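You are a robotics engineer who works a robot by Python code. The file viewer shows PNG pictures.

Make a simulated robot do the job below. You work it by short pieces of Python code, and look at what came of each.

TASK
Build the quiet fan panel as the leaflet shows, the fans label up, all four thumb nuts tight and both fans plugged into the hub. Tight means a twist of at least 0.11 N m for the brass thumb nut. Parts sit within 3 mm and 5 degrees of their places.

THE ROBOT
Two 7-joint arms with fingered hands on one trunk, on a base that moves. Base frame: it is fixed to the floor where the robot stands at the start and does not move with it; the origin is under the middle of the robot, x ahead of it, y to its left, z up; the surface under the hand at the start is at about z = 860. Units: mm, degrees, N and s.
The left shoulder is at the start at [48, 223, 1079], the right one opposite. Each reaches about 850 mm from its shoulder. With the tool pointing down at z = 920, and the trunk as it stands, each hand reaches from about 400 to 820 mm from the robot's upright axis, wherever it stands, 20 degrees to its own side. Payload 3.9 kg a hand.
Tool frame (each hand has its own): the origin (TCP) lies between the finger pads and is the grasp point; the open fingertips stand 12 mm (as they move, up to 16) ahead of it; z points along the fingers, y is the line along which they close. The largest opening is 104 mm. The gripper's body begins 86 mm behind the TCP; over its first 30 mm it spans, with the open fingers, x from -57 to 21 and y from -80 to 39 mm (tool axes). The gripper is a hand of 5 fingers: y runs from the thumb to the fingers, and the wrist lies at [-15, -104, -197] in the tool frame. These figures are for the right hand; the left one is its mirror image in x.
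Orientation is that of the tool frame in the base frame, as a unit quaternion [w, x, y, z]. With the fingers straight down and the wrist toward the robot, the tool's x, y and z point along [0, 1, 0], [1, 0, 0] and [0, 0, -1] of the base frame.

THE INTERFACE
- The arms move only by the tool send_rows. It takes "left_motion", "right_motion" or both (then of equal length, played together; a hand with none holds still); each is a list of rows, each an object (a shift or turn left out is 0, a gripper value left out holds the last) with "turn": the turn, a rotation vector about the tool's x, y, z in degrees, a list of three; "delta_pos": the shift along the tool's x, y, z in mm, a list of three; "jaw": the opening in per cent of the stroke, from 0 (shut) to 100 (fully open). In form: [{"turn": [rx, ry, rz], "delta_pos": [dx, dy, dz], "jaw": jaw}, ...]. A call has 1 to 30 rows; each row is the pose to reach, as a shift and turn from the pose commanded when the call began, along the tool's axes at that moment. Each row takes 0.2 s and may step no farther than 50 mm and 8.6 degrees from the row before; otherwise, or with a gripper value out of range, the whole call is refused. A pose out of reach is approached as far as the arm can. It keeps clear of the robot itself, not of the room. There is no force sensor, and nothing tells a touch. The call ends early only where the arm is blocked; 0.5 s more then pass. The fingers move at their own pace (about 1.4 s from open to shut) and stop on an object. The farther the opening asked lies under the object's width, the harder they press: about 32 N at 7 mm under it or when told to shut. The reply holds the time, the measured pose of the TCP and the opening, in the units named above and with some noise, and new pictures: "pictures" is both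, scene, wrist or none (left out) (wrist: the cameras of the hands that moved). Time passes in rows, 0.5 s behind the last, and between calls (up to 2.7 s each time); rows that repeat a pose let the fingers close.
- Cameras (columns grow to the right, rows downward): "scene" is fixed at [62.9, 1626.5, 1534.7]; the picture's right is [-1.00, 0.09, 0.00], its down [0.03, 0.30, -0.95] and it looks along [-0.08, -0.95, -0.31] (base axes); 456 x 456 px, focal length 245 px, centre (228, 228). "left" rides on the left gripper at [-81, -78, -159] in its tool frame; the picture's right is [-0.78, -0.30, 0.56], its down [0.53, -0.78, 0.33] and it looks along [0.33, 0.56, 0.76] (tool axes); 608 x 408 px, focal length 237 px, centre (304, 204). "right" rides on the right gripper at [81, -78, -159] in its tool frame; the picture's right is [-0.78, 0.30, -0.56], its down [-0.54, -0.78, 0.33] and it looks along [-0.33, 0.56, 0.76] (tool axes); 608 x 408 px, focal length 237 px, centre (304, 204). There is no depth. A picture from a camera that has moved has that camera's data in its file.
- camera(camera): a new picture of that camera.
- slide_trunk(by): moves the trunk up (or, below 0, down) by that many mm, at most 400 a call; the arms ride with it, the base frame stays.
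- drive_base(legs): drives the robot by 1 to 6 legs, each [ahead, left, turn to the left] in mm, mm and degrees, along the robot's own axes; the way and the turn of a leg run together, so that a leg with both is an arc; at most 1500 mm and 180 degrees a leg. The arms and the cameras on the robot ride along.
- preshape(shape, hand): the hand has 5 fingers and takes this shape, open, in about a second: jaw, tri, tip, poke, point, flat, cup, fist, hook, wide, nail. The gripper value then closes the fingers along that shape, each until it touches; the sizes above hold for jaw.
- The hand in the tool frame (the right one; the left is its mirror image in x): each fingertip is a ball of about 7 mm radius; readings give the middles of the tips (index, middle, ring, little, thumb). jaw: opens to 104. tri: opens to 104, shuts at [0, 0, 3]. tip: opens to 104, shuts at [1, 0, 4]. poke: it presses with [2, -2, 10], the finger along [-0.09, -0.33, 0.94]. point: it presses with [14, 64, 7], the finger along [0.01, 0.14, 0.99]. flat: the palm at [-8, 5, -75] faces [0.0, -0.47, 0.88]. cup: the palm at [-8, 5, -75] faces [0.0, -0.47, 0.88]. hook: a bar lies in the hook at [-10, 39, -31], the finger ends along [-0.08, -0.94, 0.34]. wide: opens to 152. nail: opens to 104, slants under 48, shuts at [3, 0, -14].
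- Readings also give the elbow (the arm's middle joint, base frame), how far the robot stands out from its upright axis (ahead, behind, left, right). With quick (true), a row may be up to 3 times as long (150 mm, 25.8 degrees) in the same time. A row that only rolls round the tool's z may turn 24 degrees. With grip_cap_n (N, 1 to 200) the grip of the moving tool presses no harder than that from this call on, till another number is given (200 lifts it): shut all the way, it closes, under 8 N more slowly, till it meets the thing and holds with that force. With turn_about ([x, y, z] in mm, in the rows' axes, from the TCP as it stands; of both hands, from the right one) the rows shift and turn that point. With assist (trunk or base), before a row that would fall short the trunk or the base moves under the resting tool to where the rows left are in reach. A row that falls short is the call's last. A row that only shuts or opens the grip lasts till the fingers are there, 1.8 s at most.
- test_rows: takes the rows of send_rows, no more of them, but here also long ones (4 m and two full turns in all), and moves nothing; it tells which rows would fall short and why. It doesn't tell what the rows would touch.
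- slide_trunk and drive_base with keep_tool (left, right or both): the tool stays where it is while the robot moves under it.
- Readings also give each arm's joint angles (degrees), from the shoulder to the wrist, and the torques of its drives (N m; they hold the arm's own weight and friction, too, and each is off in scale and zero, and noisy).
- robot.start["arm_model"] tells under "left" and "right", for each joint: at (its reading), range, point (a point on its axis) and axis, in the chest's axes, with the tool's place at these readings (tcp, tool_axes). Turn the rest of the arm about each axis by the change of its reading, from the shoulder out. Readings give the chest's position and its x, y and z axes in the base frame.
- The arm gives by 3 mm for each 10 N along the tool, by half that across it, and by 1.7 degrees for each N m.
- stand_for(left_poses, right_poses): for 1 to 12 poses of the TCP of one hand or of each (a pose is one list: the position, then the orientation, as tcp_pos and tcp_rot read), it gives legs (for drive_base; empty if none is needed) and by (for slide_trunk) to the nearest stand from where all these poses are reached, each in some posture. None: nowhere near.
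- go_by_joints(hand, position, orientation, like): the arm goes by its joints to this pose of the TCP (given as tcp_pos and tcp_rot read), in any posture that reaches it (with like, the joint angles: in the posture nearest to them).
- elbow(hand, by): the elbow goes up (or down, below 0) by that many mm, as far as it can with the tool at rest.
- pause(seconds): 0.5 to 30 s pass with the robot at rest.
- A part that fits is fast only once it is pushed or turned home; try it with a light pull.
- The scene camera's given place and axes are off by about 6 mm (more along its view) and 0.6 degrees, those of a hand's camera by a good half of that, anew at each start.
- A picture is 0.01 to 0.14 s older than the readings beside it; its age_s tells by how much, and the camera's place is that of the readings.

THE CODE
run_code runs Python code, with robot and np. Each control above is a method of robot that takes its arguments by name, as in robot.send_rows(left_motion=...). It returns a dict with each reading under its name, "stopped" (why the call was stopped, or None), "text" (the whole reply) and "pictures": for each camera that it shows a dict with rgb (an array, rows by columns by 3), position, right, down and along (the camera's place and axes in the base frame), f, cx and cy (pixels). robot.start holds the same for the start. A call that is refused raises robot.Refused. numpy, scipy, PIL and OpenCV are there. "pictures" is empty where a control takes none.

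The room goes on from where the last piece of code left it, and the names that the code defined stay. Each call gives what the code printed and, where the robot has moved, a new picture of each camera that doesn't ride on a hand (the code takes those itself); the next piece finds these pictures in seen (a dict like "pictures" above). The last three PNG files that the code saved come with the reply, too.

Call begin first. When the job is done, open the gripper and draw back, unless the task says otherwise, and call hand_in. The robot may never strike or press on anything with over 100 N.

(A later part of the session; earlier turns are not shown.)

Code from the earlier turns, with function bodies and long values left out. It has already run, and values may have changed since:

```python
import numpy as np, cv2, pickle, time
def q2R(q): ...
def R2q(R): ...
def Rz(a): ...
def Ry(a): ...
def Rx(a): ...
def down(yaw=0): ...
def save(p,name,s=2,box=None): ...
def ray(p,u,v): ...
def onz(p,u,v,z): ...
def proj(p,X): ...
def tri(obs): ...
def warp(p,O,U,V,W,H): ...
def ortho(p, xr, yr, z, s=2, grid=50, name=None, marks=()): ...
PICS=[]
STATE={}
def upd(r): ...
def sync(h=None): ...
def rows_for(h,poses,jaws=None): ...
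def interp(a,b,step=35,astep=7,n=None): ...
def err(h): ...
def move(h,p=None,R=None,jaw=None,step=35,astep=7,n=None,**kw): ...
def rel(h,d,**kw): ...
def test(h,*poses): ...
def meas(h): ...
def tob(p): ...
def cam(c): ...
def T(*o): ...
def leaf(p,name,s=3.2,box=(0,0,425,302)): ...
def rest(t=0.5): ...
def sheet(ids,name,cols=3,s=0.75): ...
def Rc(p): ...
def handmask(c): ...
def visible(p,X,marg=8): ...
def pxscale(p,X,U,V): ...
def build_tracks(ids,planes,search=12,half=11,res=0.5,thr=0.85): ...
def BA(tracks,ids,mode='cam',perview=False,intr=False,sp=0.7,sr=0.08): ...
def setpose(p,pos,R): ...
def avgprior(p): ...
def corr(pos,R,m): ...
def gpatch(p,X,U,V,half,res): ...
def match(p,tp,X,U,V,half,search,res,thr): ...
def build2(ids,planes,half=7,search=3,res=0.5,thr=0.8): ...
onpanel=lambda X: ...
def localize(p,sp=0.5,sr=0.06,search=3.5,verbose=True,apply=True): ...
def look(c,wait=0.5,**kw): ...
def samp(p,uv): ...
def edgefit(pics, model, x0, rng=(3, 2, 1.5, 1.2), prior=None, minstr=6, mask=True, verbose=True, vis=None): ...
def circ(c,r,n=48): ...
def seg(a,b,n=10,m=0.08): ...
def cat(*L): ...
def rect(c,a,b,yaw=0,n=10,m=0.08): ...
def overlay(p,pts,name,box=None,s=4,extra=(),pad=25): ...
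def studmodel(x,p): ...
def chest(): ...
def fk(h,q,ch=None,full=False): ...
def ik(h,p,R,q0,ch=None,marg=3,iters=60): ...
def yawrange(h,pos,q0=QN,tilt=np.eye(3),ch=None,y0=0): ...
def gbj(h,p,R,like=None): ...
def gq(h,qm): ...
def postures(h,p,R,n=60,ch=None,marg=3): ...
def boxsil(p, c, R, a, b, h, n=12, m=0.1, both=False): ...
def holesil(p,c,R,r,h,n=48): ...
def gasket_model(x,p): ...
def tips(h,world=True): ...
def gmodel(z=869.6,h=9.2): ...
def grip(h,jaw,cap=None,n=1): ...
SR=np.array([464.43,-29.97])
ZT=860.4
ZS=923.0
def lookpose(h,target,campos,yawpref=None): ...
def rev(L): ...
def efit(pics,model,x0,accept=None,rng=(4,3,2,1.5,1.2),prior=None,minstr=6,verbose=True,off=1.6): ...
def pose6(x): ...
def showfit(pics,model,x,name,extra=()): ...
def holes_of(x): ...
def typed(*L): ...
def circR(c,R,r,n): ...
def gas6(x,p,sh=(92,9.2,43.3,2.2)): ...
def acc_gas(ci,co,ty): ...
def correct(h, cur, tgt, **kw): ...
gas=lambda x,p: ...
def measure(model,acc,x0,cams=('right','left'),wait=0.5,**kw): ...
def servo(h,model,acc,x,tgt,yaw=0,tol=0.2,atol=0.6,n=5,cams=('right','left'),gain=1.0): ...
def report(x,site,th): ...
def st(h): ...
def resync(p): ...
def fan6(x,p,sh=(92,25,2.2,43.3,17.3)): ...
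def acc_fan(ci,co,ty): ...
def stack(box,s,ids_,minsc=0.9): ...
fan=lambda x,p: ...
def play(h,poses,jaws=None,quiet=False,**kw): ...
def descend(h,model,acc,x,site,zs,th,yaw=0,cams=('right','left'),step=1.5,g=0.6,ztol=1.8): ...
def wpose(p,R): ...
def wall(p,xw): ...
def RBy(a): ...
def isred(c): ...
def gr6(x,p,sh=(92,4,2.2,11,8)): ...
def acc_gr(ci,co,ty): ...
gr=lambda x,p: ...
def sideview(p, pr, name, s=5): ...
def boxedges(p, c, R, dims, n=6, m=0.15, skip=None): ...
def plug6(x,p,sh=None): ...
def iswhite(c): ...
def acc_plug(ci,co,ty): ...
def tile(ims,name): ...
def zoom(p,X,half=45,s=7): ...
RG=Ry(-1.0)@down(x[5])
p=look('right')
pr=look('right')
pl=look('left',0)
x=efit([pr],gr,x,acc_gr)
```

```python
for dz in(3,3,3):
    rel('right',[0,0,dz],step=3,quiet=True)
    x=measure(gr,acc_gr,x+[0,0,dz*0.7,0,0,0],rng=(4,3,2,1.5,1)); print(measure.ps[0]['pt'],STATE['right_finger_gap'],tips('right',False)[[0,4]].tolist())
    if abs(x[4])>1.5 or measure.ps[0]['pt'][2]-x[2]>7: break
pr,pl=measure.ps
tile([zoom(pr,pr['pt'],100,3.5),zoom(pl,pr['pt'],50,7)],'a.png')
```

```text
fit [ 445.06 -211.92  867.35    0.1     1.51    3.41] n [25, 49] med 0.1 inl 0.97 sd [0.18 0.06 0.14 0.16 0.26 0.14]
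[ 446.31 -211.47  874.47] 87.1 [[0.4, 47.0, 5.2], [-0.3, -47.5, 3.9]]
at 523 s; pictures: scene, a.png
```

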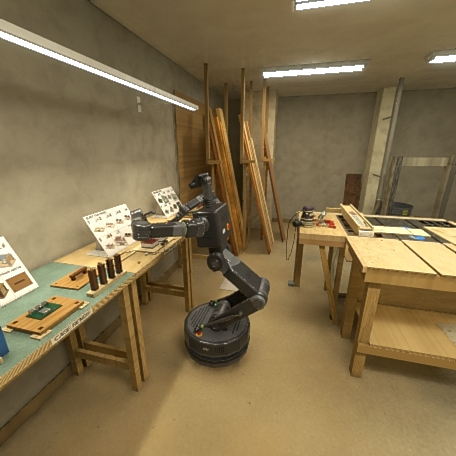

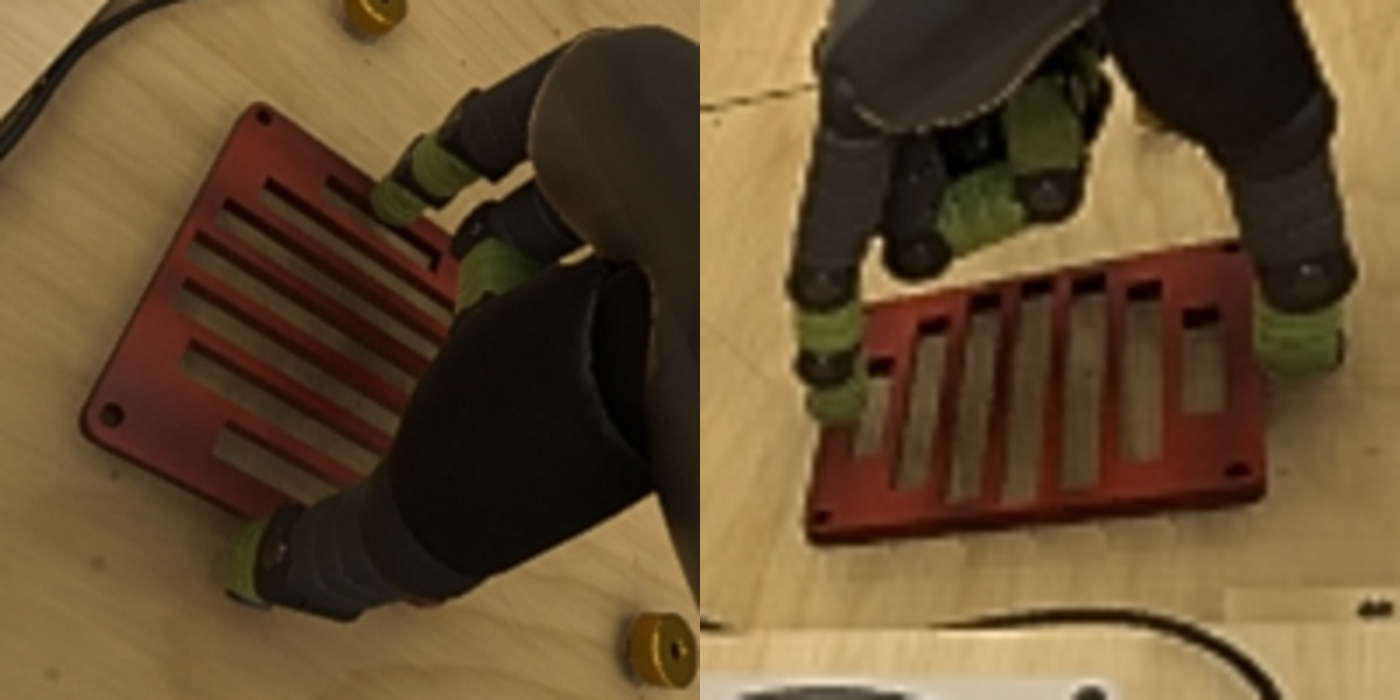

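```python
rel('right',[0,0,-1.5],jaw=100); grip('right',100,200)
rel('right',[0,0,25],step=8)
r=upd(robot.preshape(shape='tri',hand='right')); rest()
p=look('right'); resync(p); x=efit([p],gr,[451,-212,866.3,0,0,3.4],acc_gr,prior=[9,5,.2,.1,.1,5],rng=(6,4,3,2,1.5,1)); print(p['pt'],tips('right',False)[[0,1,4]])
showfit([p],gr,x,'b.png')
```

```text
right t 523.4 pos [ 445.3  -210.07  873.9 ] err [-0.41  2.02  2.9 ] [ 0.01 -0.65  0.23] gap 89.7 q [121, 59, -120, 132, 53, -63, 80] elb [212, -499, 1148]
right t 524.2 pos [ 446.76 -210.28  870.6 ] err [ 1.05  1.81 -0.4 ] [-0.06  0.08  0.13] gap 90.9 q [121, 59, -120, 132, 53, -63, 80] elb [215, -498, 1144]
   tips [[1.6, 60.9, 1.7], [-9.6, -4.7, -46.4], [-24.4, -5.9, -56.8], [-36.0, -9.3, -64.8], [-0.1, -59.7, 1.2]]
right t 525.5 pos [ 444.75 -211.76  896.2 ] err [-0.97  0.33  0.2 ] [-0.03 -0.08  0.23] gap 97.6 q [124, 60, -118, 132, 59, -65, 77] elb [209, -498, 1157]
pic 252 loc 19 / 30 med 0.23 corr [-0.13  0.14 -0.73 -0.01  0.01  0.03]
fit [ 446.5  -211.48  866.32   -0.04    7.85    3.68] n [43] med 0.1 inl 0.9 sd [0.15 0.08 0.24 0.14 0.28 0.18]
[ 445.3  -210.86  896.09] [[  7.8  56.8   2.7]
 [ -9.6  58.7   4.6]
 [ -0.1 -59.7   1.2]]
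at 528 s; pictures: scene, b.png
```

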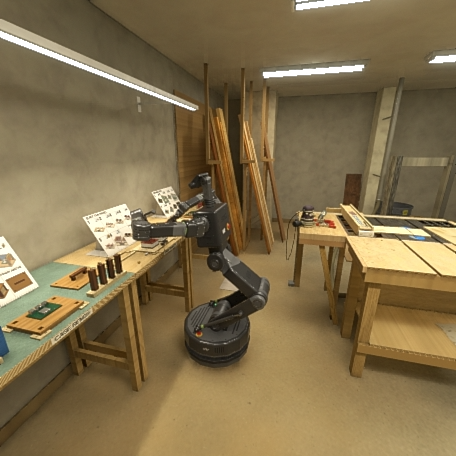

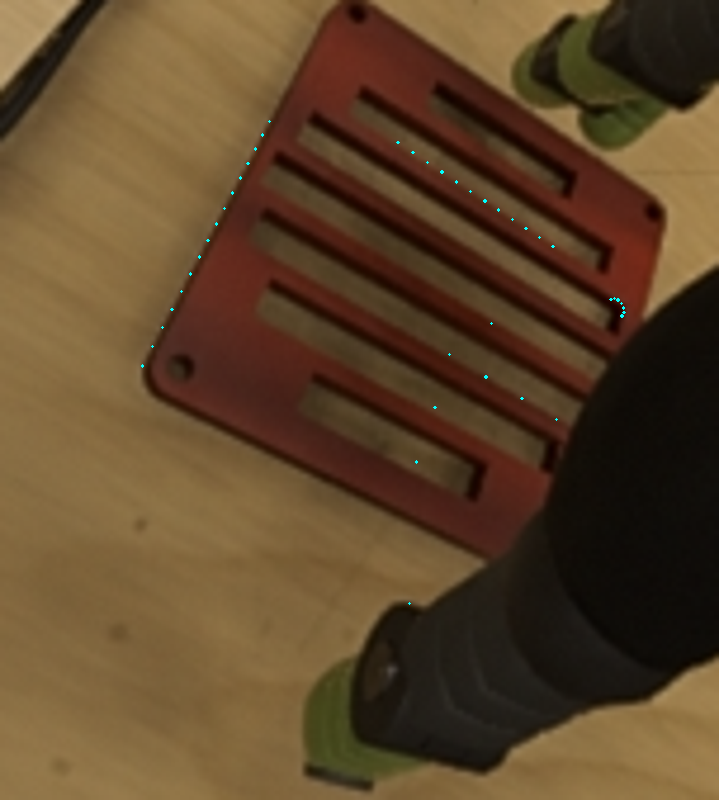

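```python
def findgr(p,xs,y=-212,yaw=3.5):
    best=None
    m3=lambda v,p: gr([v[0],v[1],866.3,0,0,v[2]],p)
    for xx in xs:
        v=efit([p],m3,[xx,y,yaw],acc_gr,rng=(4,2,1.2),verbose=False); n=efit.O[0][1].sum()
        if best is None or n>best[0]: best=(n,v)
    print(best); v=best[1]; return np.array([v[0],v[1],866.3,0,0,v[2]])
x=findgr(p,range(450,490,4))
RG=Ry(-0.5)@down(x[5])
move('right',[x[0]+0.5,x[1],878],RG,step=6)
grip('right',94)
p=look('right'); resync(p); x=findgr(p,[x[0]],x[1],x[5]); print(p['pt'],tips('right',False)[[0,1,4]])
move('right',[x[0]+0.3,x[1],865.8],RG,step=2)
p=look('right'); print(p['pt'],tips('right',False)[[0,1,4]],tips('right')[[0,1,4],2],STATE['right_joint torques'])
grip('right',0,14); rest(0.5)
pr=look('right'); pl=look('left',0); print(pr['pt'],tips('right',False)[[0,1,4]],tips('right')[[0,1,4],2],STATE['right_finger_gap'])
x=efit([pr,pl],gr,x,acc_gr)
tile([zoom(pr,pr['pt'],100,3.5),zoom(pl,pr['pt'],50,7)],'a.png')
```

```text
(np.int64(119), array([ 468.65, -209.56,    4.97]))
right t 530.9 pos [ 470.04 -207.87  877.5 ] err [ 0.89  1.69 -0.5 ] [ 0.02 -0.33 -0.08] gap 96.7 q [121, 57, -120, 127, 57, -60, 76] elb [223, -488, 1152]
right t 531.5 pos [ 469.76 -207.97  877.6 ] err [ 0.61  1.59 -0.4 ] [ 0.18 -0.29 -0.24] gap 97.4 q [121, 57, -120, 127, 57, -60, 76] elb [224, -491, 1154]
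   tips [[7.6, 52.1, 5.4], [-8.5, 55.8, 3.9], [-25.0, -6.5, -56.2], [-35.8, -9.1, -61.6], [0.0, -57.2, 2.5]]
pic 253 loc 18 / 27 med 0.25 corr [ 0.5  -0.12 -0.08 -0.03  0.06 -0.07]
(np.int64(111), array([ 468.67, -209.6 ,    5.02]))
[ 469.88 -209.64  878.39] [[  7.6  52.1   5.4]
 [ -8.5  55.8   3.9]
 [  0.  -57.2   2.5]]
right t 533.8 pos [ 468.86 -209.58  870.4 ] err [-0.11  0.02  4.6 ] [ 0.25 -0.61 -0.17] gap 96.7 q [120, 57, -120, 127, 55, -60, 77] elb [224, -494, 1148]
pic 254 loc 15 / 27 med 0.3 corr [-0.   -0.    0.42 -0.01  0.03  0.01]
[ 469.15 -209.96  870.46] [[  8.6  56.4   3.6]
 [ -9.4  55.8   4.2]
 [  0.  -57.2   2.5]] [867.93 867.27 866.78] [8.25, -2.67, 3.02, -0.71, 0.29, -0.1, 0.05]
right t 535.1 pos [ 470.71 -209.12  870.2 ] err [1.74 0.48 4.4 ] [ 0.25 -0.61 -0.17] gap 88.5 q [120, 57, -120, 127, 55, -60, 76] elb [225, -492, 1149]
   tips [[9.0, 49.4, 4.5], [-9.0, 55.7, 3.7], [-25.0, -6.5, -56.2], [-35.8, -9.1, -61.6], [0.3, -55.0, 2.2]]
pic 255 loc 19 / 30 med 0.35 corr [-0.7  -0.25  0.06 -0.01 -0.01 -0.05]
pic 256 loc 55 / 56 med 0.09 corr [ 0.35 -0.13 -0.28  0.05  0.04  0.02]
[ 469.5  -209.79  871.42] [[  9.   49.4   4.5]
 [ -9.4  50.8   4. ]
 [ -0.6 -50.4   2.9]] [868.29 868.7  868.35] 87.8
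fit [ 469.5  -209.55  866.01    0.07   -0.19    6.12] n [106, 126] med 0.11 inl 0.97 sd [0.05 0.05 0.1  0.12 0.11 0.06]
at 536 s; pictures: scene, a.png
```

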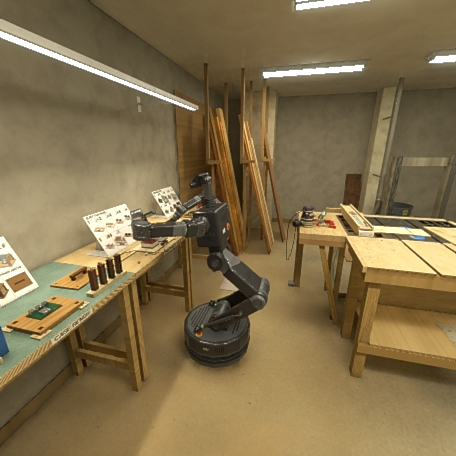

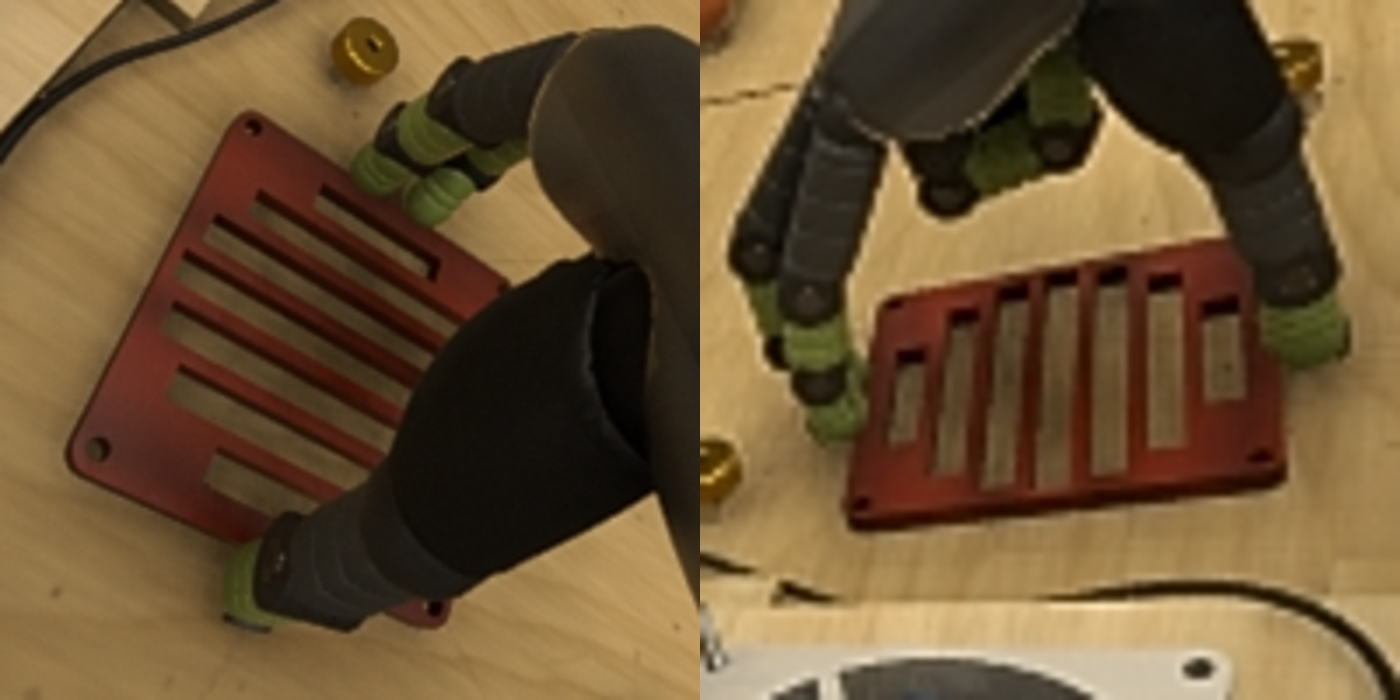

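```python
grip('right',92,200)
move('right',[469.5,-209.6,873.0],Ry(-0.5)@down(5.5),step=2)
p=look('right'); print(p['pt'],tips('right',False)[[0,1,4]]); resync(p); x=findgr(p,[469.5],-209.6,6)
for q in (PICS[223],PICS[149],PICS[231],PICS[230]):
    e=edgefit([q],lambda v,p:seg([v[0],-120,ZT],[v[0],-300,ZT],30),[347],rng=(5,3,1.5))
tile([ortho(PICS[231],(320,420),(-300,-100),ZT,4,grid=10)],'a.png')
print(test('right',([363,-210,873],down(0)),([363,-210,930],down(0)),([333,-210,930],down(90)),([333,-210,866],down(90)),([333,-210,950],down(90)),([434,-30,940],down(90)),([434,-30,914],down(90))))
```

```text
right t 537.4 pos [ 468.88 -209.36  869.3 ] err [-0.08  0.25  3.5 ] [ 0.25 -0.61 -0.24] gap 93.6 q [120, 57, -120, 127, 55, -60, 77] elb [225, -492, 1146]
   tips [[9.0, 53.4, 4.5], [-9.0, 54.4, 4.0], [-24.1, -7.6, -62.4], [-37.1, -6.7, -68.0], [-1.1, -55.9, 2.8]]
right t 538.9 pos [ 469.33 -209.41  872.1 ] err [-0.17  0.19 -0.9 ] [ 0.27  0.06 -0.29] gap 92.7 q [120, 57, -120, 126, 56, -60, 75] elb [224, -493, 1150]
pic 257 loc 19 / 29 med 0.31 corr [ 0.06  0.31  0.04 -0.01  0.01 -0.04]
[ 469.92 -210.01  872.14] [[  9.1  53.9   4. ]
 [ -8.3  55.1   4.6]
 [ -0.2 -54.9   3.3]]
(np.int64(99), array([ 469.85, -209.47,    6.04]))
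fit [343.93] n 3 med 0.13 inl 0.67
fit [344.64] n 1 med 0.0 inl 1.0
fit [343.87] n 4 med 0.25 inl 0.75
fit [340.44] n 13 med 0.06 inl 1.0
right hand would fall short: row 1, 2, 3 (row 1: joint 4 at its end (1 is at the shoulder); short by 21.0 mm and 1.0 degrees; another posture of the arm reaches the last pose; with assist the robot looks for a place from which the rows are in reach)
right fingertips at the last pose, as now bent (base frame): [[407.0, -121.0, 911.0], [423.0, -127.0, 910.0], [418.0, -191.0, 972.0], [427.0, -197.0, 978.0], [378.0, -228.0, 911.0]]
at 539 s; pictures: scene, a.png
```

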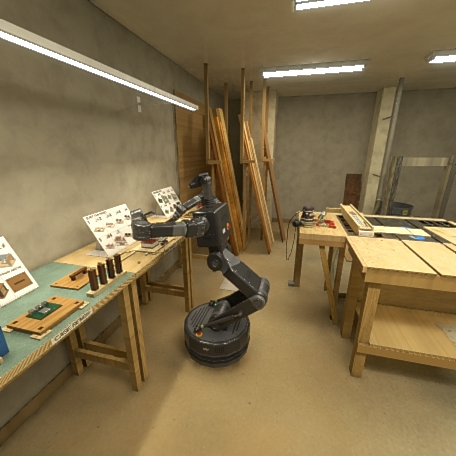

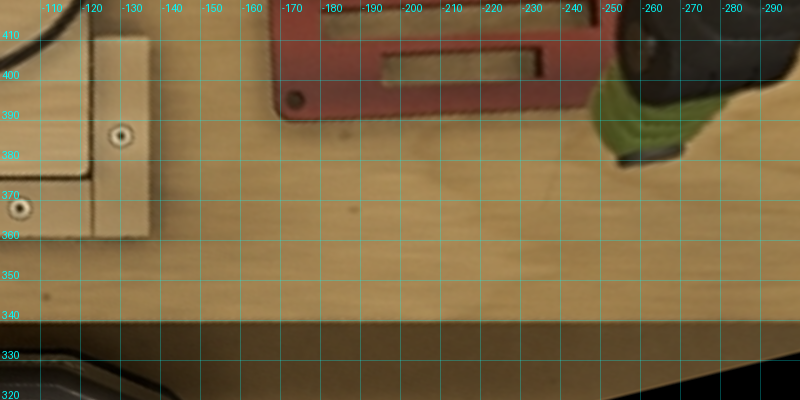

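```python
grip('right',100)
rel('right',[0,0,90],step=12)
def drive(legs):
    r=upd(robot.drive_base(legs=legs)); print(r['stopped'],STATE['robot x, y, heading']); sync()
    p=look('right'); resync(p); p=look('left',0); resync(p); st('left'); st('right')
move('left',[500,70,1010],Rx(-25)@down(-55))
drive([[-100,0,0]])
print(test('right',([470,-210,900],down(6)),([470,-210,873],down(6)),([354,-215,873],down(0)),([354,-215,930],down(0)),([325,-215,930],down(90)),([325,-215,866],down(90)),([325,-215,950],down(90)),([434,-30,940],down(90)),([434,-30,914],down(90))))
move('right',[470,-209.5,895],Ry(-0.5)@down(6))
p=look('right'); resync(p); x=findgr(p,[469.8],-209.5,6)
```

```text
right t 540.3 pos [ 469.29 -209.32  872.1 ] err [-0.63  0.7  -0.04] [ 0.16  0.06 -0.05] gap 101.1 q [120, 57, -120, 126, 56, -60, 75] elb [224, -493, 1150]
   tips [[8.8, 57.9, 2.8], [-8.2, 59.0, 4.5], [-24.9, -6.3, -56.8], [-37.1, -7.7, -62.0], [-0.2, -59.0, 1.5]]
right t 542.4 pos [ 469.15 -208.62  963.5 ] err [-0.77  1.39  1.36] [0.   0.03 0.52] gap 101.1 q [130, 57, -114, 124, 73, -65, 66] elb [206, -491, 1187]
left t 543.0 pos [ 498.49   70.97 1009.9 ] err [-1.51  0.97 -0.1 ] [ 0.1  -0.2  -0.01] gap 0.1 q [108, 54, -93, 107, 116, -36, -4] elb [255, 472, 1128]
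None [-94.7, 32.7, -20.4]
pic 258 loc 36 / 44 med 0.16 corr [ 0.1   0.25  0.66 -0.06  0.   -0.01]
pic 259 loc 40 / 44 med 0.08 corr [-0.24 -0.06  0.23  0.02  0.04 -0.  ]
left t 545.1 pos [ 397.78   72.84 1010.3 ] err [-0.61  0.42  0.13] [ 0.03 -0.07  0.02] gap 0.1 q [108, 54, -93, 107, 116, -37, -4] elb [153, 471, 1129]
right t 545.1 pos [ 370.45 -206.45  963.3 ] err [0.2  0.86 0.61] [ 0.1  -0.06  0.09] gap 101.1 q [130, 57, -114, 124, 73, -65, 66] elb [111, -490, 1185]
every row is in reach
right fingertips at the last pose, as now bent (base frame): [[409.0, -119.0, 912.0], [425.0, -124.0, 911.0], [418.0, -191.0, 971.0], [428.0, -196.0, 977.0], [377.0, -232.0, 913.0]]
right t 546.6 pos [ 470.08 -209.14  896.4 ] err [0.08 0.36 1.4 ] [ 0.11  0.03 -0.06] gap 101.1 q [117, 47, -116, 104, 68, -53, 60] elb [164, -455, 1162]
pic 260 loc 22 / 32 med 0.24 corr [ 0.29  0.34 -0.18 -0.01  0.04  0.01]
(np.int64(112), array([ 469.82, -209.38,    5.95]))
at 547 s; pictures: scene
```

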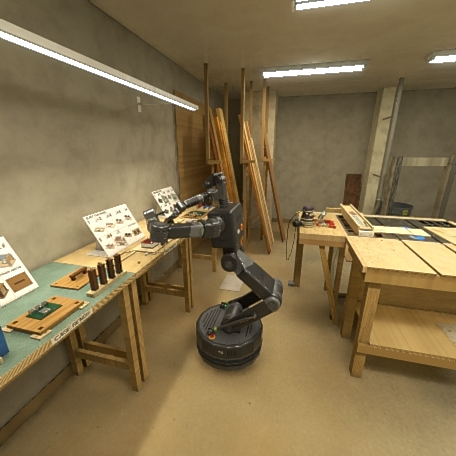

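```python
move('right',[x[0]+0.5,x[1],872.6],Ry(-0.5)@down(x[5]),step=5)
grip('right',91)
move('right',[400,-214,872.4],Ry(-0.5)@down(0),step=5,astep=1)
p=look('right'); resync(p); print(p['pt'],tips('right',False)[[0,1,4]].tolist()); x=findgr(p,[399,403,407],-214,0)
showfit([p],gr,x,'a.png')
```

```text
right t 548.4 pos [ 470.72 -209.44  873.7 ] err [ 0.4  -0.06  1.1 ] [ 0.27  0.06 -0.01] gap 101.1 q [114, 47, -117, 104, 64, -51, 63] elb [170, -453, 1154]
right t 549.5 pos [ 471.22 -209.36  872.  ] err [ 0.9   0.02 -0.6 ] [-0.15  0.05 -0.17] gap 96.3 q [114, 47, -117, 104, 64, -52, 63] elb [169, -453, 1153]
   tips [[8.6, 54.6, 3.9], [-8.1, 54.0, 4.0], [-24.4, -7.0, -55.3], [-35.8, -8.4, -61.6], [0.4, -55.1, 3.7]]
right t 552.9 pos [ 400.59 -212.93  871.5 ] err [ 0.59  1.07 -0.9 ] [-0.14 -0.1   0.37] gap 94.7 q [116, 54, -117, 120, 56, -61, 77] elb [140, -479, 1147]
pic 261 loc 13 / 24 med 0.38 corr [ 0.65  0.2  -0.31 -0.04  0.05  0.04]
[ 399.74 -213.54  872.32] [[9.6, 54.1, 3.8], [-8.1, 54.0, 4.0], [0.4, -55.1, 3.7]]
(np.int64(110), array([ 401.3 , -213.67,    1.03]))
at 553 s; pictures: scene, a.png
```

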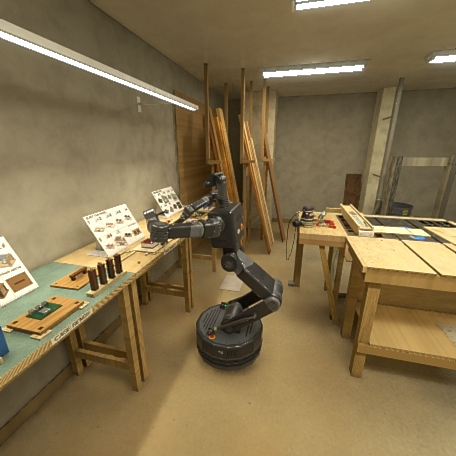

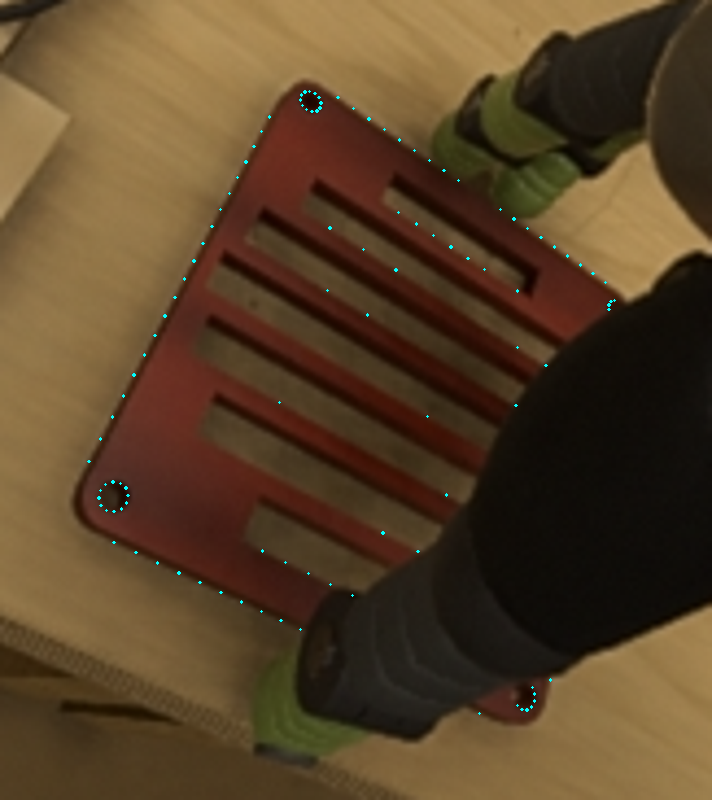

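```python
move('right',[362,-214,872.4],Ry(-0.5)@down(-1),step=4)
p=look('right'); resync(p); x=findgr(p,[363,365],-214,0)
rel('right',[353.5-x[0],0,0],step=2)
grip('right',100)
rel('right',[0,0,45],step=8)
p=look('right'); resync(p); x=findgr(p,[353.5],-214,0)
move('right',[x[0]-29.5,x[1],905],down(90+x[5]))
pr=look('right'); resync(pr); x=findgr(pr,[x[0]],x[1],x[5]); print(pr['pt'],tips('right',False)[[0,1,4]].tolist()); save(pr,'a.png')
print(edgefit([pr],lambda v,p:seg([v[0],-100,ZT],[v[0],-160,ZT],20),[339.5],rng=(2,1.5)))
```

```text
right t 555.7 pos [ 362.19 -214.46  871.9 ] err [ 0.19 -0.46 -0.5 ] [ 0.   -0.49 -0.19] gap 94.7 q [116, 57, -118, 128, 52, -65, 83] elb [126, -491, 1148]
pic 262 loc 11 / 16 med 0.3 corr [-0.12  0.42  0.15 -0.05 -0.01 -0.  ]
(np.int64(98), array([ 363.97, -213.99,   -0.93]))
right t 557.7 pos [ 349.96 -215.93  871.9 ] err [-1.94 -1.26 -0.2 ] [ 0.02 -0.   -0.  ] gap 94.7 q [116, 58, -118, 131, 52, -66, 84] elb [123, -496, 1149]
right t 558.3 pos [ 350.09 -215.99  872.  ] err [-1.82 -1.32 -0.1 ] [ 0.02 -0.   -0.  ] gap 100.1 q [116, 58, -118, 130, 52, -66, 84] elb [123, -496, 1149]
   tips [[9.0, 58.8, 3.6], [-8.2, 58.9, 4.5], [-24.7, -7.2, -56.3], [-35.8, -8.4, -61.6], [-0.5, -59.2, 2.1]]
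right t 559.9 pos [ 350.21 -214.88  916.2 ] err [-1.69 -0.21 -0.9 ] [ 0.02 -0.   -0.  ] gap 100.1 q [122, 59, -115, 131, 60, -69, 80] elb [109, -498, 1168]
pic 263 loc 17 / 23 med 0.22 corr [ 0.1  -0.14  0.18 -0.03 -0.    0.02]
(np.int64(110), array([ 352.63, -213.78,   -1.27]))
right t 563.4 pos [ 326.61 -212.3   905.8 ] err [3.48 1.48 0.8 ] [ 0.36 -0.06  0.06] gap 100.1 q [110, 63, -106, 107, 125, -60, -55] elb [97, -510, 1129]
pic 264 loc 17 / 18 med 0.1 corr [-0.82 -0.14 -0.94  0.04  0.06 -0.01]
(np.int64(90), array([ 352.97, -214.38,   -0.88]))
[ 325.15 -212.14  905.74] [[9.0, 58.8, 3.6], [-8.2, 58.9, 4.5], [-0.5, -59.2, 2.1]]
fit [339.5] n 0 med nan inl nan
[339.5]
at 564 s; pictures: scene, a.png
```

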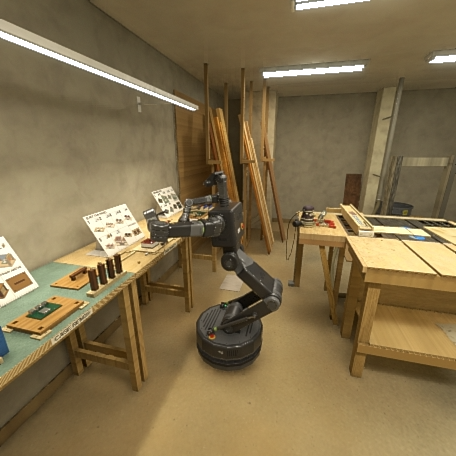

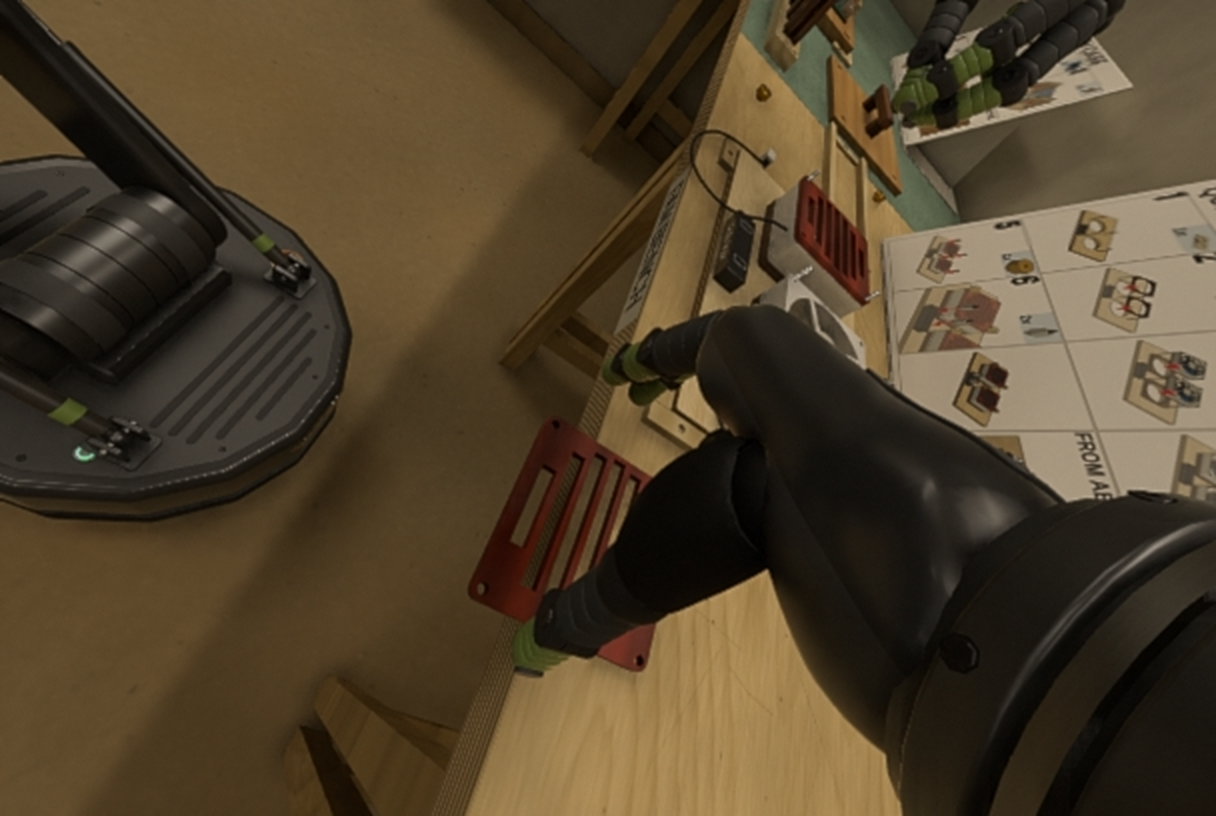

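```python
RG=down(90+x[5])
move('right',[324,x[1]+0.4,880],RG,step=6)
pr=look('right'); resync(pr); x=findgr(pr,[x[0]],x[1],x[5]); print(pr['pt'])
move('right',[324,x[1]+0.4,867.3],RG,step=3)
pr=look('right'); print(pr['pt'],tips('right')[[0,1,4]])
grip('right',0,20); rest(0.8)
pr=look('right'); x=efit([pr],gr,x,acc_gr); print(pr['pt'],tips('right',False)[[0,1,4]].tolist())
rel('right',[0,0,4],step=2)
pr=look('right'); x=efit([pr],gr,x+[0,0,3.5,0,0,0],acc_gr); print(pr['pt'],tips('right',False)[[0,1,4]].tolist())
pr=look('right',2); x=efit([pr],gr,x,acc_gr); showfit([pr],gr,x,'a.png')
```

```text
right t 565.6 pos [ 323.39 -214.85  881.  ] err [-0.61 -0.87  1.  ] [-0.11 -0.02 -0.1 ] gap 100.1 q [107, 63, -108, 107, 123, -58, -57] elb [107, -506, 1123]
pic 265 loc 11 / 12 med 0.06 corr [-0.21 -0.45  0.47  0.03 -0.02  0.01]
(np.int64(89), array([ 352.93, -214.26,   -0.87]))
[ 324.18 -214.12  879.87]
right t 567.4 pos [ 324.48 -213.18  866.1 ] err [ 0.48  0.68 -1.2 ] [-0.11 -0.02 -0.1 ] gap 100.1 q [106, 63, -108, 107, 122, -56, -58] elb [103, -509, 1119]
pic 266 loc 12 / 13 med 0.09 corr [-0.57  0.11 -0.3   0.   -0.02 -0.02]
[ 323.88 -213.48  866.79] [[ 316.23 -154.12  862.38]
 [ 333.43 -154.32  861.49]
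 [ 323.71 -272.26  864.12]]
right t 569.2 pos [ 324.04 -213.44  866.3 ] err [ 0.04  0.41 -1.  ] [0.3  0.28 0.26] gap 89.9 q [105, 63, -107, 107, 123, -57, -59] elb [103, -507, 1118]
   tips [[7.6, 47.9, 4.1], [-8.1, 48.6, 4.4], [-25.8, -7.1, -58.1], [-37.3, -8.3, -63.3], [-0.5, -53.8, 2.1]]
pic 267 loc 11 / 12 med 0.07 corr [-0.6   0.36 -0.74 -0.    0.01 -0.03]
fit [ 352.72 -215.74  867.46    0.67   -2.24   -0.32] n [75] med 0.06 inl 0.99 sd [0.12 0.07 0.18 0.21 0.22 0.1 ]
[ 323.63 -213.19  866.92] [[7.6, 47.9, 4.1], [-9.7, 48.2, 4.5], [-0.4, -53.4, 2.9]]
right t 571.3 pos [ 323.19 -213.43  871.1 ] err [-0.81  0.42 -0.2 ] [0.3  0.28 0.37] gap 88.9 q [106, 63, -107, 107, 123, -57, -59] elb [104, -506, 1117]
pic 268 loc 11 / 12 med 0.08 corr [-0.51  0.26 -0.41 -0.01  0.02  0.02]
fit [ 352.7  -215.93  870.97    0.67   -0.87   -0.32] n [75] med 0.07 inl 0.97 sd [0.13 0.08 0.19 0.19 0.21 0.1 ]
[ 323.51 -213.42  871.3 ] [[7.6, 47.9, 4.1], [-9.7, 48.2, 4.5], [-0.4, -53.4, 2.9]]
pic 269 loc 10 / 11 med 0.08 corr [-0.45  0.16 -0.28 -0.02  0.02  0.02]
fit [ 352.94 -215.7   871.03    0.54   -0.77    0.06] n [75] med 0.08 inl 0.97 sd [0.13 0.08 0.2  0.2  0.21 0.1 ]
at 574 s; pictures: scene, a.png
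```

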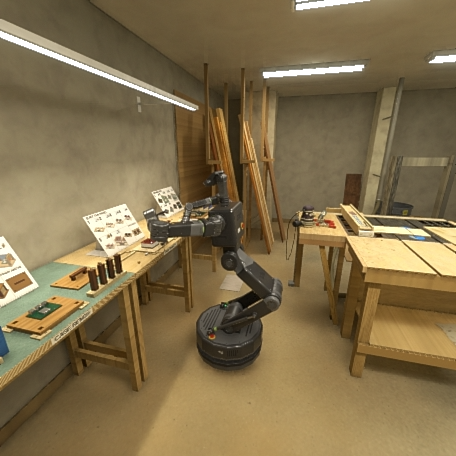

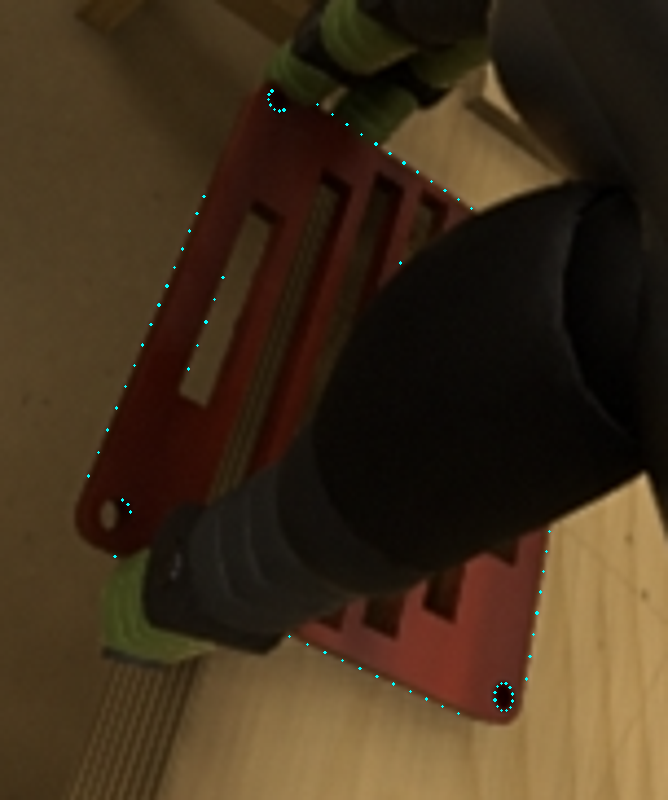

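```python
move('right',[326,-213.5,886],step=4)
move('right',[390,-213.5,895],step=8)
pr=look('right'); x=efit([pr],gr,[pr['pt'][0]+29.3,pr['pt'][1]-2.3,pr['pt'][2]-0.3,0.5,-0.7,0],acc_gr); print(pr['pt'])
move('left',[500,175,1000],down(-50))
move('right',[400,-200,950],step=10)
move('right',[SR[0]-29.3,SR[1]+2.3,948],step=12)
pr=look('right')
x=measure(gr,acc_gr,[pr['pt'][0]+29.3,pr['pt'][1]-2.3,pr['pt'][2]-0.3,0.5,-0.7,0],rng=(4,3,2,1.5,1.2,1))
correct('right',pose6(x),(np.array([*SR,ZS+3+5.8]),np.eye(3)),step=4)
x=measure(gr,acc_gr,[*SR,ZS+8.8,0,0,0]); report(x,SR,5.8); showfit(measure.ps,gr,x,'a.png')
```

```text
right t 575.0 pos [ 325.68 -214.13  886.7 ] err [-0.32 -0.63  0.7 ] [0.3  0.28 0.37] gap 89.2 q [107, 63, -106, 106, 124, -59, -58] elb [102, -506, 1123]
right t 577.2 pos [ 390.57 -212.32  896.  ] err [0.57 1.18 1.  ] [0.3  0.28 0.37] gap 89.1 q [106, 54, -104, 90, 129, -64, -64] elb [146, -478, 1128]
pic 270 loc 25 / 27 med 0.1 corr [-0.83  0.6  -0.91 -0.03  0.06  0.01]
fit [ 419.8  -216.24  894.74    0.78   -1.23   -0.43] n [76] med 0.07 inl 0.99 sd [0.14 0.08 0.23 0.3  0.26 0.15]
[ 390.53 -213.36  895.27]
left t 579.2 pos [ 500.82  176.54 1001.8 ] err [0.82 1.54 1.8 ] [0.2  0.11 0.04] gap 0.1 q [112, 43, -98, 79, 110, -59, -16] elb [186, 425, 1169]
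right t 580.9 pos [ 399.11 -199.53  951.  ] err [-0.89  0.47  1.  ] [0.3  0.28 0.37] gap 89.0 q [109, 51, -101, 88, 130, -69, -60] elb [156, -466, 1148]
right t 585.2 pos [433.3  -27.99 948.2 ] err [-1.83 -0.32  0.2 ] [0.19 0.26 0.37] gap 88.7 q [108, 26, -102, 78, 129, -59, -48] elb [232, -347, 1162]
pic 271 loc 41 / 50 med 0.14 corr [ 0.23 -0.29 -0.3  -0.    0.03 -0.05]
fit [463.21 -31.44 947.46   0.8   -0.63  -0.79] n [90, 96] med 0.13 inl 0.97 sd [0.04 0.05 0.07 0.12 0.08 0.09]
right t 587.5 pos [433.86 -27.47 932.4 ] err [-2.45 -0.88 -0.19] [-0.12  0.03  0.16] gap 88.7 q [107, 25, -102, 76, 128, -59, -49] elb [237, -345, 1157]
fit [464.07 -29.63 932.18  -0.5   -0.48   0.88] n [80, 89] med 0.17 inl 0.89 sd [0.05 0.07 0.09 0.18 0.1  0.12]
   holes vs studs [ -0.94  -0.35 925.68] [  0.32   0.93 927.09]
at 588 s; pictures: scene, a.png
```

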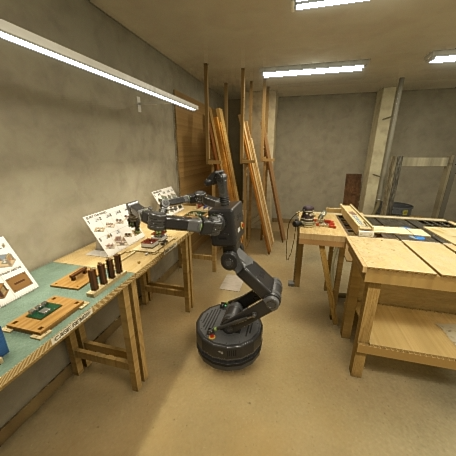

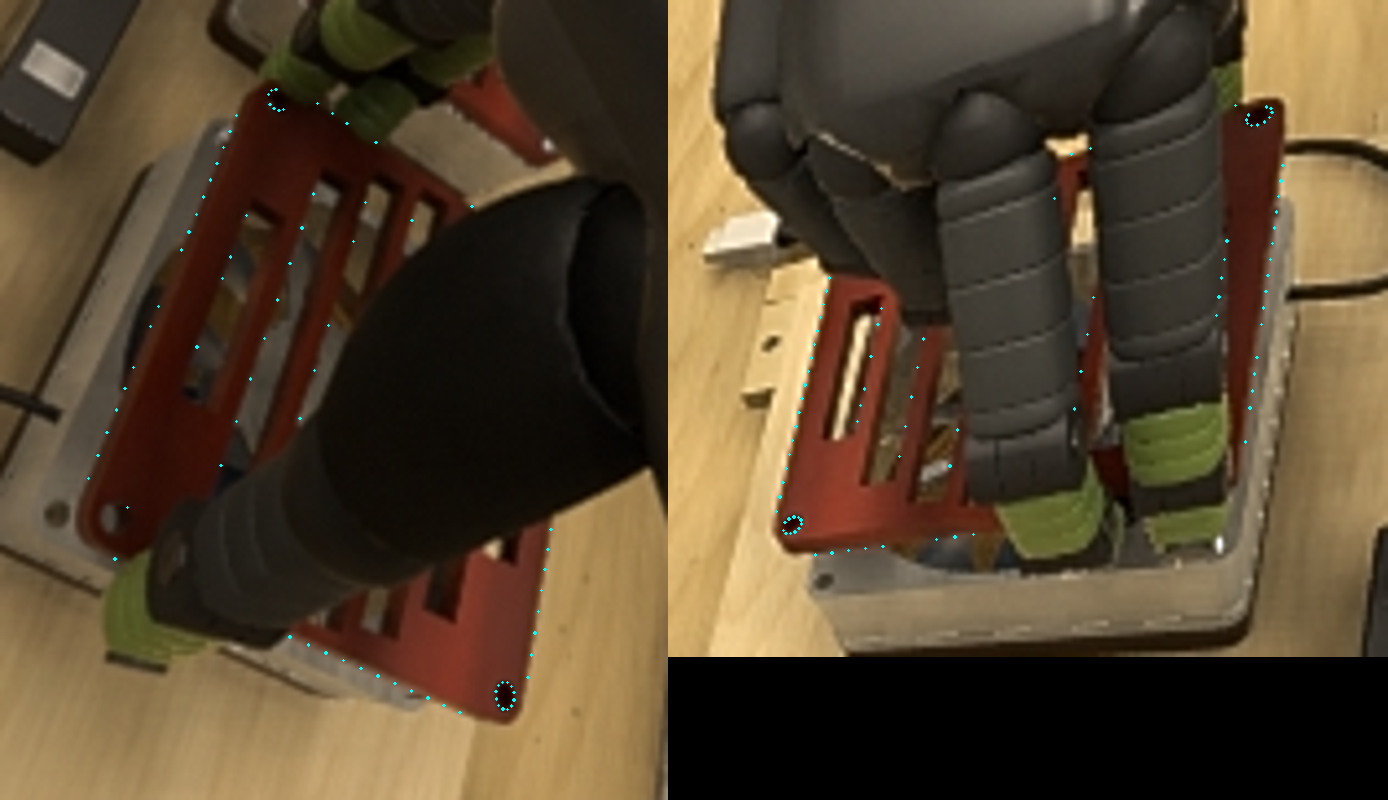

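```python
x=descend('right',gr,acc_gr,x,SR,[930.5,929.5],5.8,g=0.7)
x=descend('right',gr,acc_gr,x,SR,[927,924,920,916.5,914],5.8)
showfit(measure.ps,gr,x,'a.png'); st('right')
```

```text
fit [464.51 -29.93 930.21   0.16  -0.26  -0.37] n [74, 91] med 0.15 inl 0.95 sd [0.05 0.08 0.09 0.19 0.1  0.12]
   holes vs studs [  0.38   0.33 924.34] [ -0.16  -0.21 924.48]
fit [463.97 -30.46 929.59   0.07   0.25  -0.4 ] n [76, 92] med 0.15 inl 0.91 sd [0.05 0.08 0.09 0.17 0.09 0.11]
   holes vs studs [ -0.2   -0.2  924.03] [ -0.78  -0.77 923.56]
fit [464.46 -29.63 927.07   0.2   -0.24   0.37] n [71, 88] med 0.18 inl 0.87 sd [0.05 0.07 0.09 0.17 0.1  0.11]
   holes vs studs [ -0.21   0.09 921.24] [  0.32   0.63 921.3 ]
fit [464.63 -30.06 925.29   0.01  -2.02   0.55] n [70, 91] med 0.19 inl 0.87 sd [0.06 0.1  0.11 0.21 0.12 0.14]
   holes vs studs [  0.04  -0.48 918.03] [  0.77   0.31 920.96]
stop
right t 593.2 pos [434.44 -26.72 926.2 ] err [-2.35 -0.13  1.41] [0.29 0.07 0.38] gap 88.7 q [106, 25, -102, 76, 128, -59, -50] elb [238, -344, 1152]
at 593 s; pictures: scene, a.png
```

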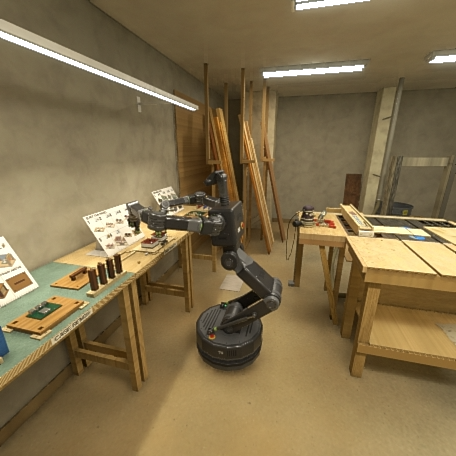

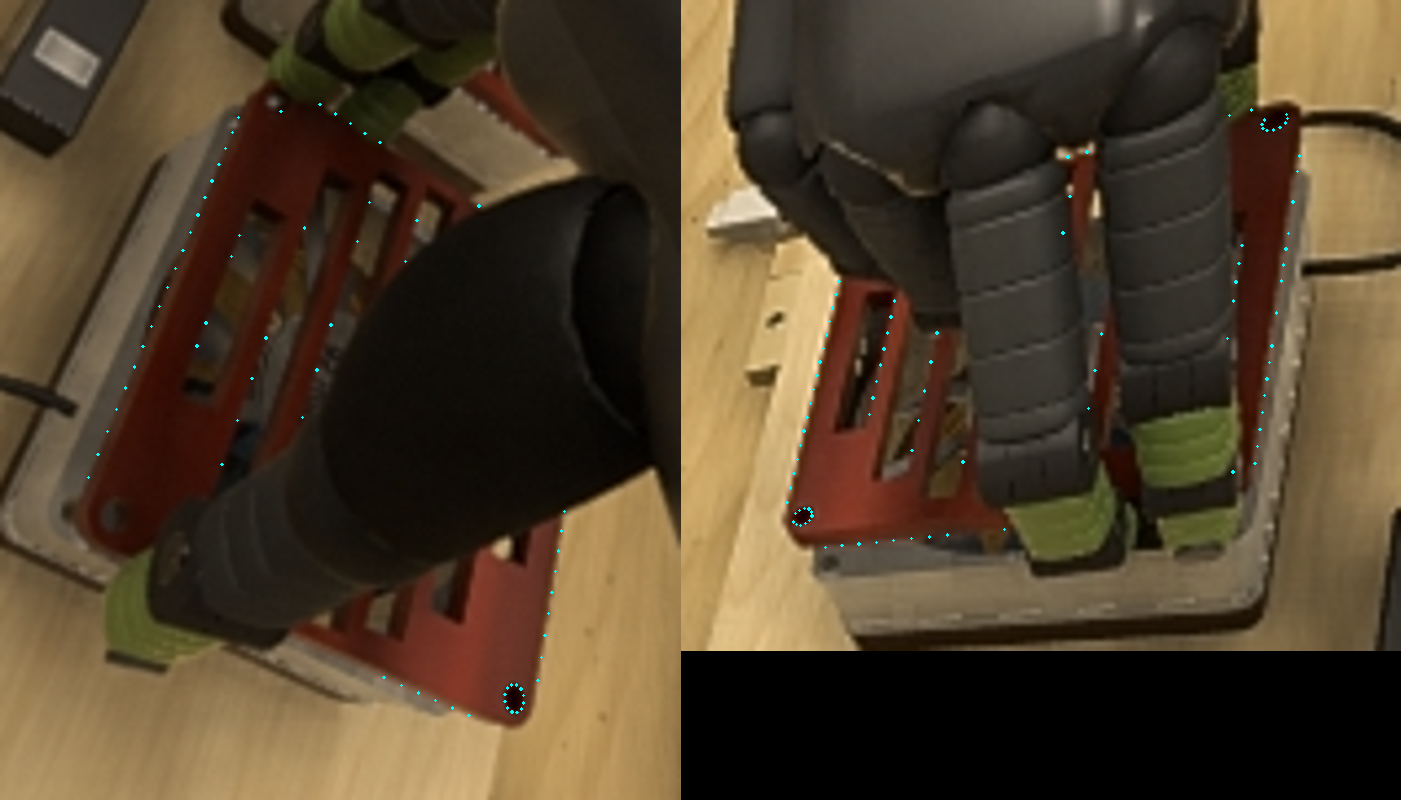

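```python
correct('right',pose6(x),pose6([SR[0]-0.1,SR[1],x[2],0,-0.7,-0.1]),n=3,quiet=True)
x=measure(gr,acc_gr,x); report(x,SR,5.8)
x=descend('right',gr,acc_gr,x,SR,[923,920,916.5,914],5.8)
showfit(measure.ps,gr,x,'a.png'); st('right')
```

```text
fit [464.27 -30.26 922.96  -0.59   2.07  -0.57] n [67, 75] med 0.13 inl 0.9 sd [0.05 0.08 0.08 0.15 0.1  0.1 ]
   holes vs studs [  0.07   0.07 918.21] [ -0.81  -0.77 916.12]
fit [464.92 -30.29 922.97   0.21   1.04  -0.11] n [66, 77] med 0.14 inl 0.94 sd [0.05 0.07 0.08 0.15 0.1  0.1 ]
   holes vs studs [  0.47  -0.22 918.07] [  0.3   -0.38 916.27]
fit [464.11 -29.87 920.42  -0.21   0.56  -0.39] n [64, 89] med 0.13 inl 0.95 sd [0.05 0.06 0.08 0.14 0.1  0.09]
   holes vs studs [ -0.09   0.36 914.87] [ -0.66  -0.2  914.38]
fit [464.14 -30.29 916.22  -0.12  -1.24  -0.47] n [68, 89] med 0.15 inl 0.94 sd [0.06 0.07 0.1  0.18 0.13 0.12]
   holes vs studs [  0.19   0.01 909.45] [ -0.51  -0.66 911.39]
fit [464.99 -29.38 914.6    0.03  -0.91   0.57] n [70, 93] med 0.18 inl 0.84 sd [0.07 0.06 0.13 0.16 0.15 0.09]
   holes vs studs [  0.25   0.18 908.16] [  1.06   1.01 909.44]
right t 600.0 pos [434.75 -26.4  916.8 ] err [-1.82 -0.24  1.13] [ 0.01 -0.11  0.1 ] gap 89.8 q [104, 25, -102, 76, 127, -58, -50] elb [241, -347, 1144]
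at 600 s; pictures: scene, a.png
```

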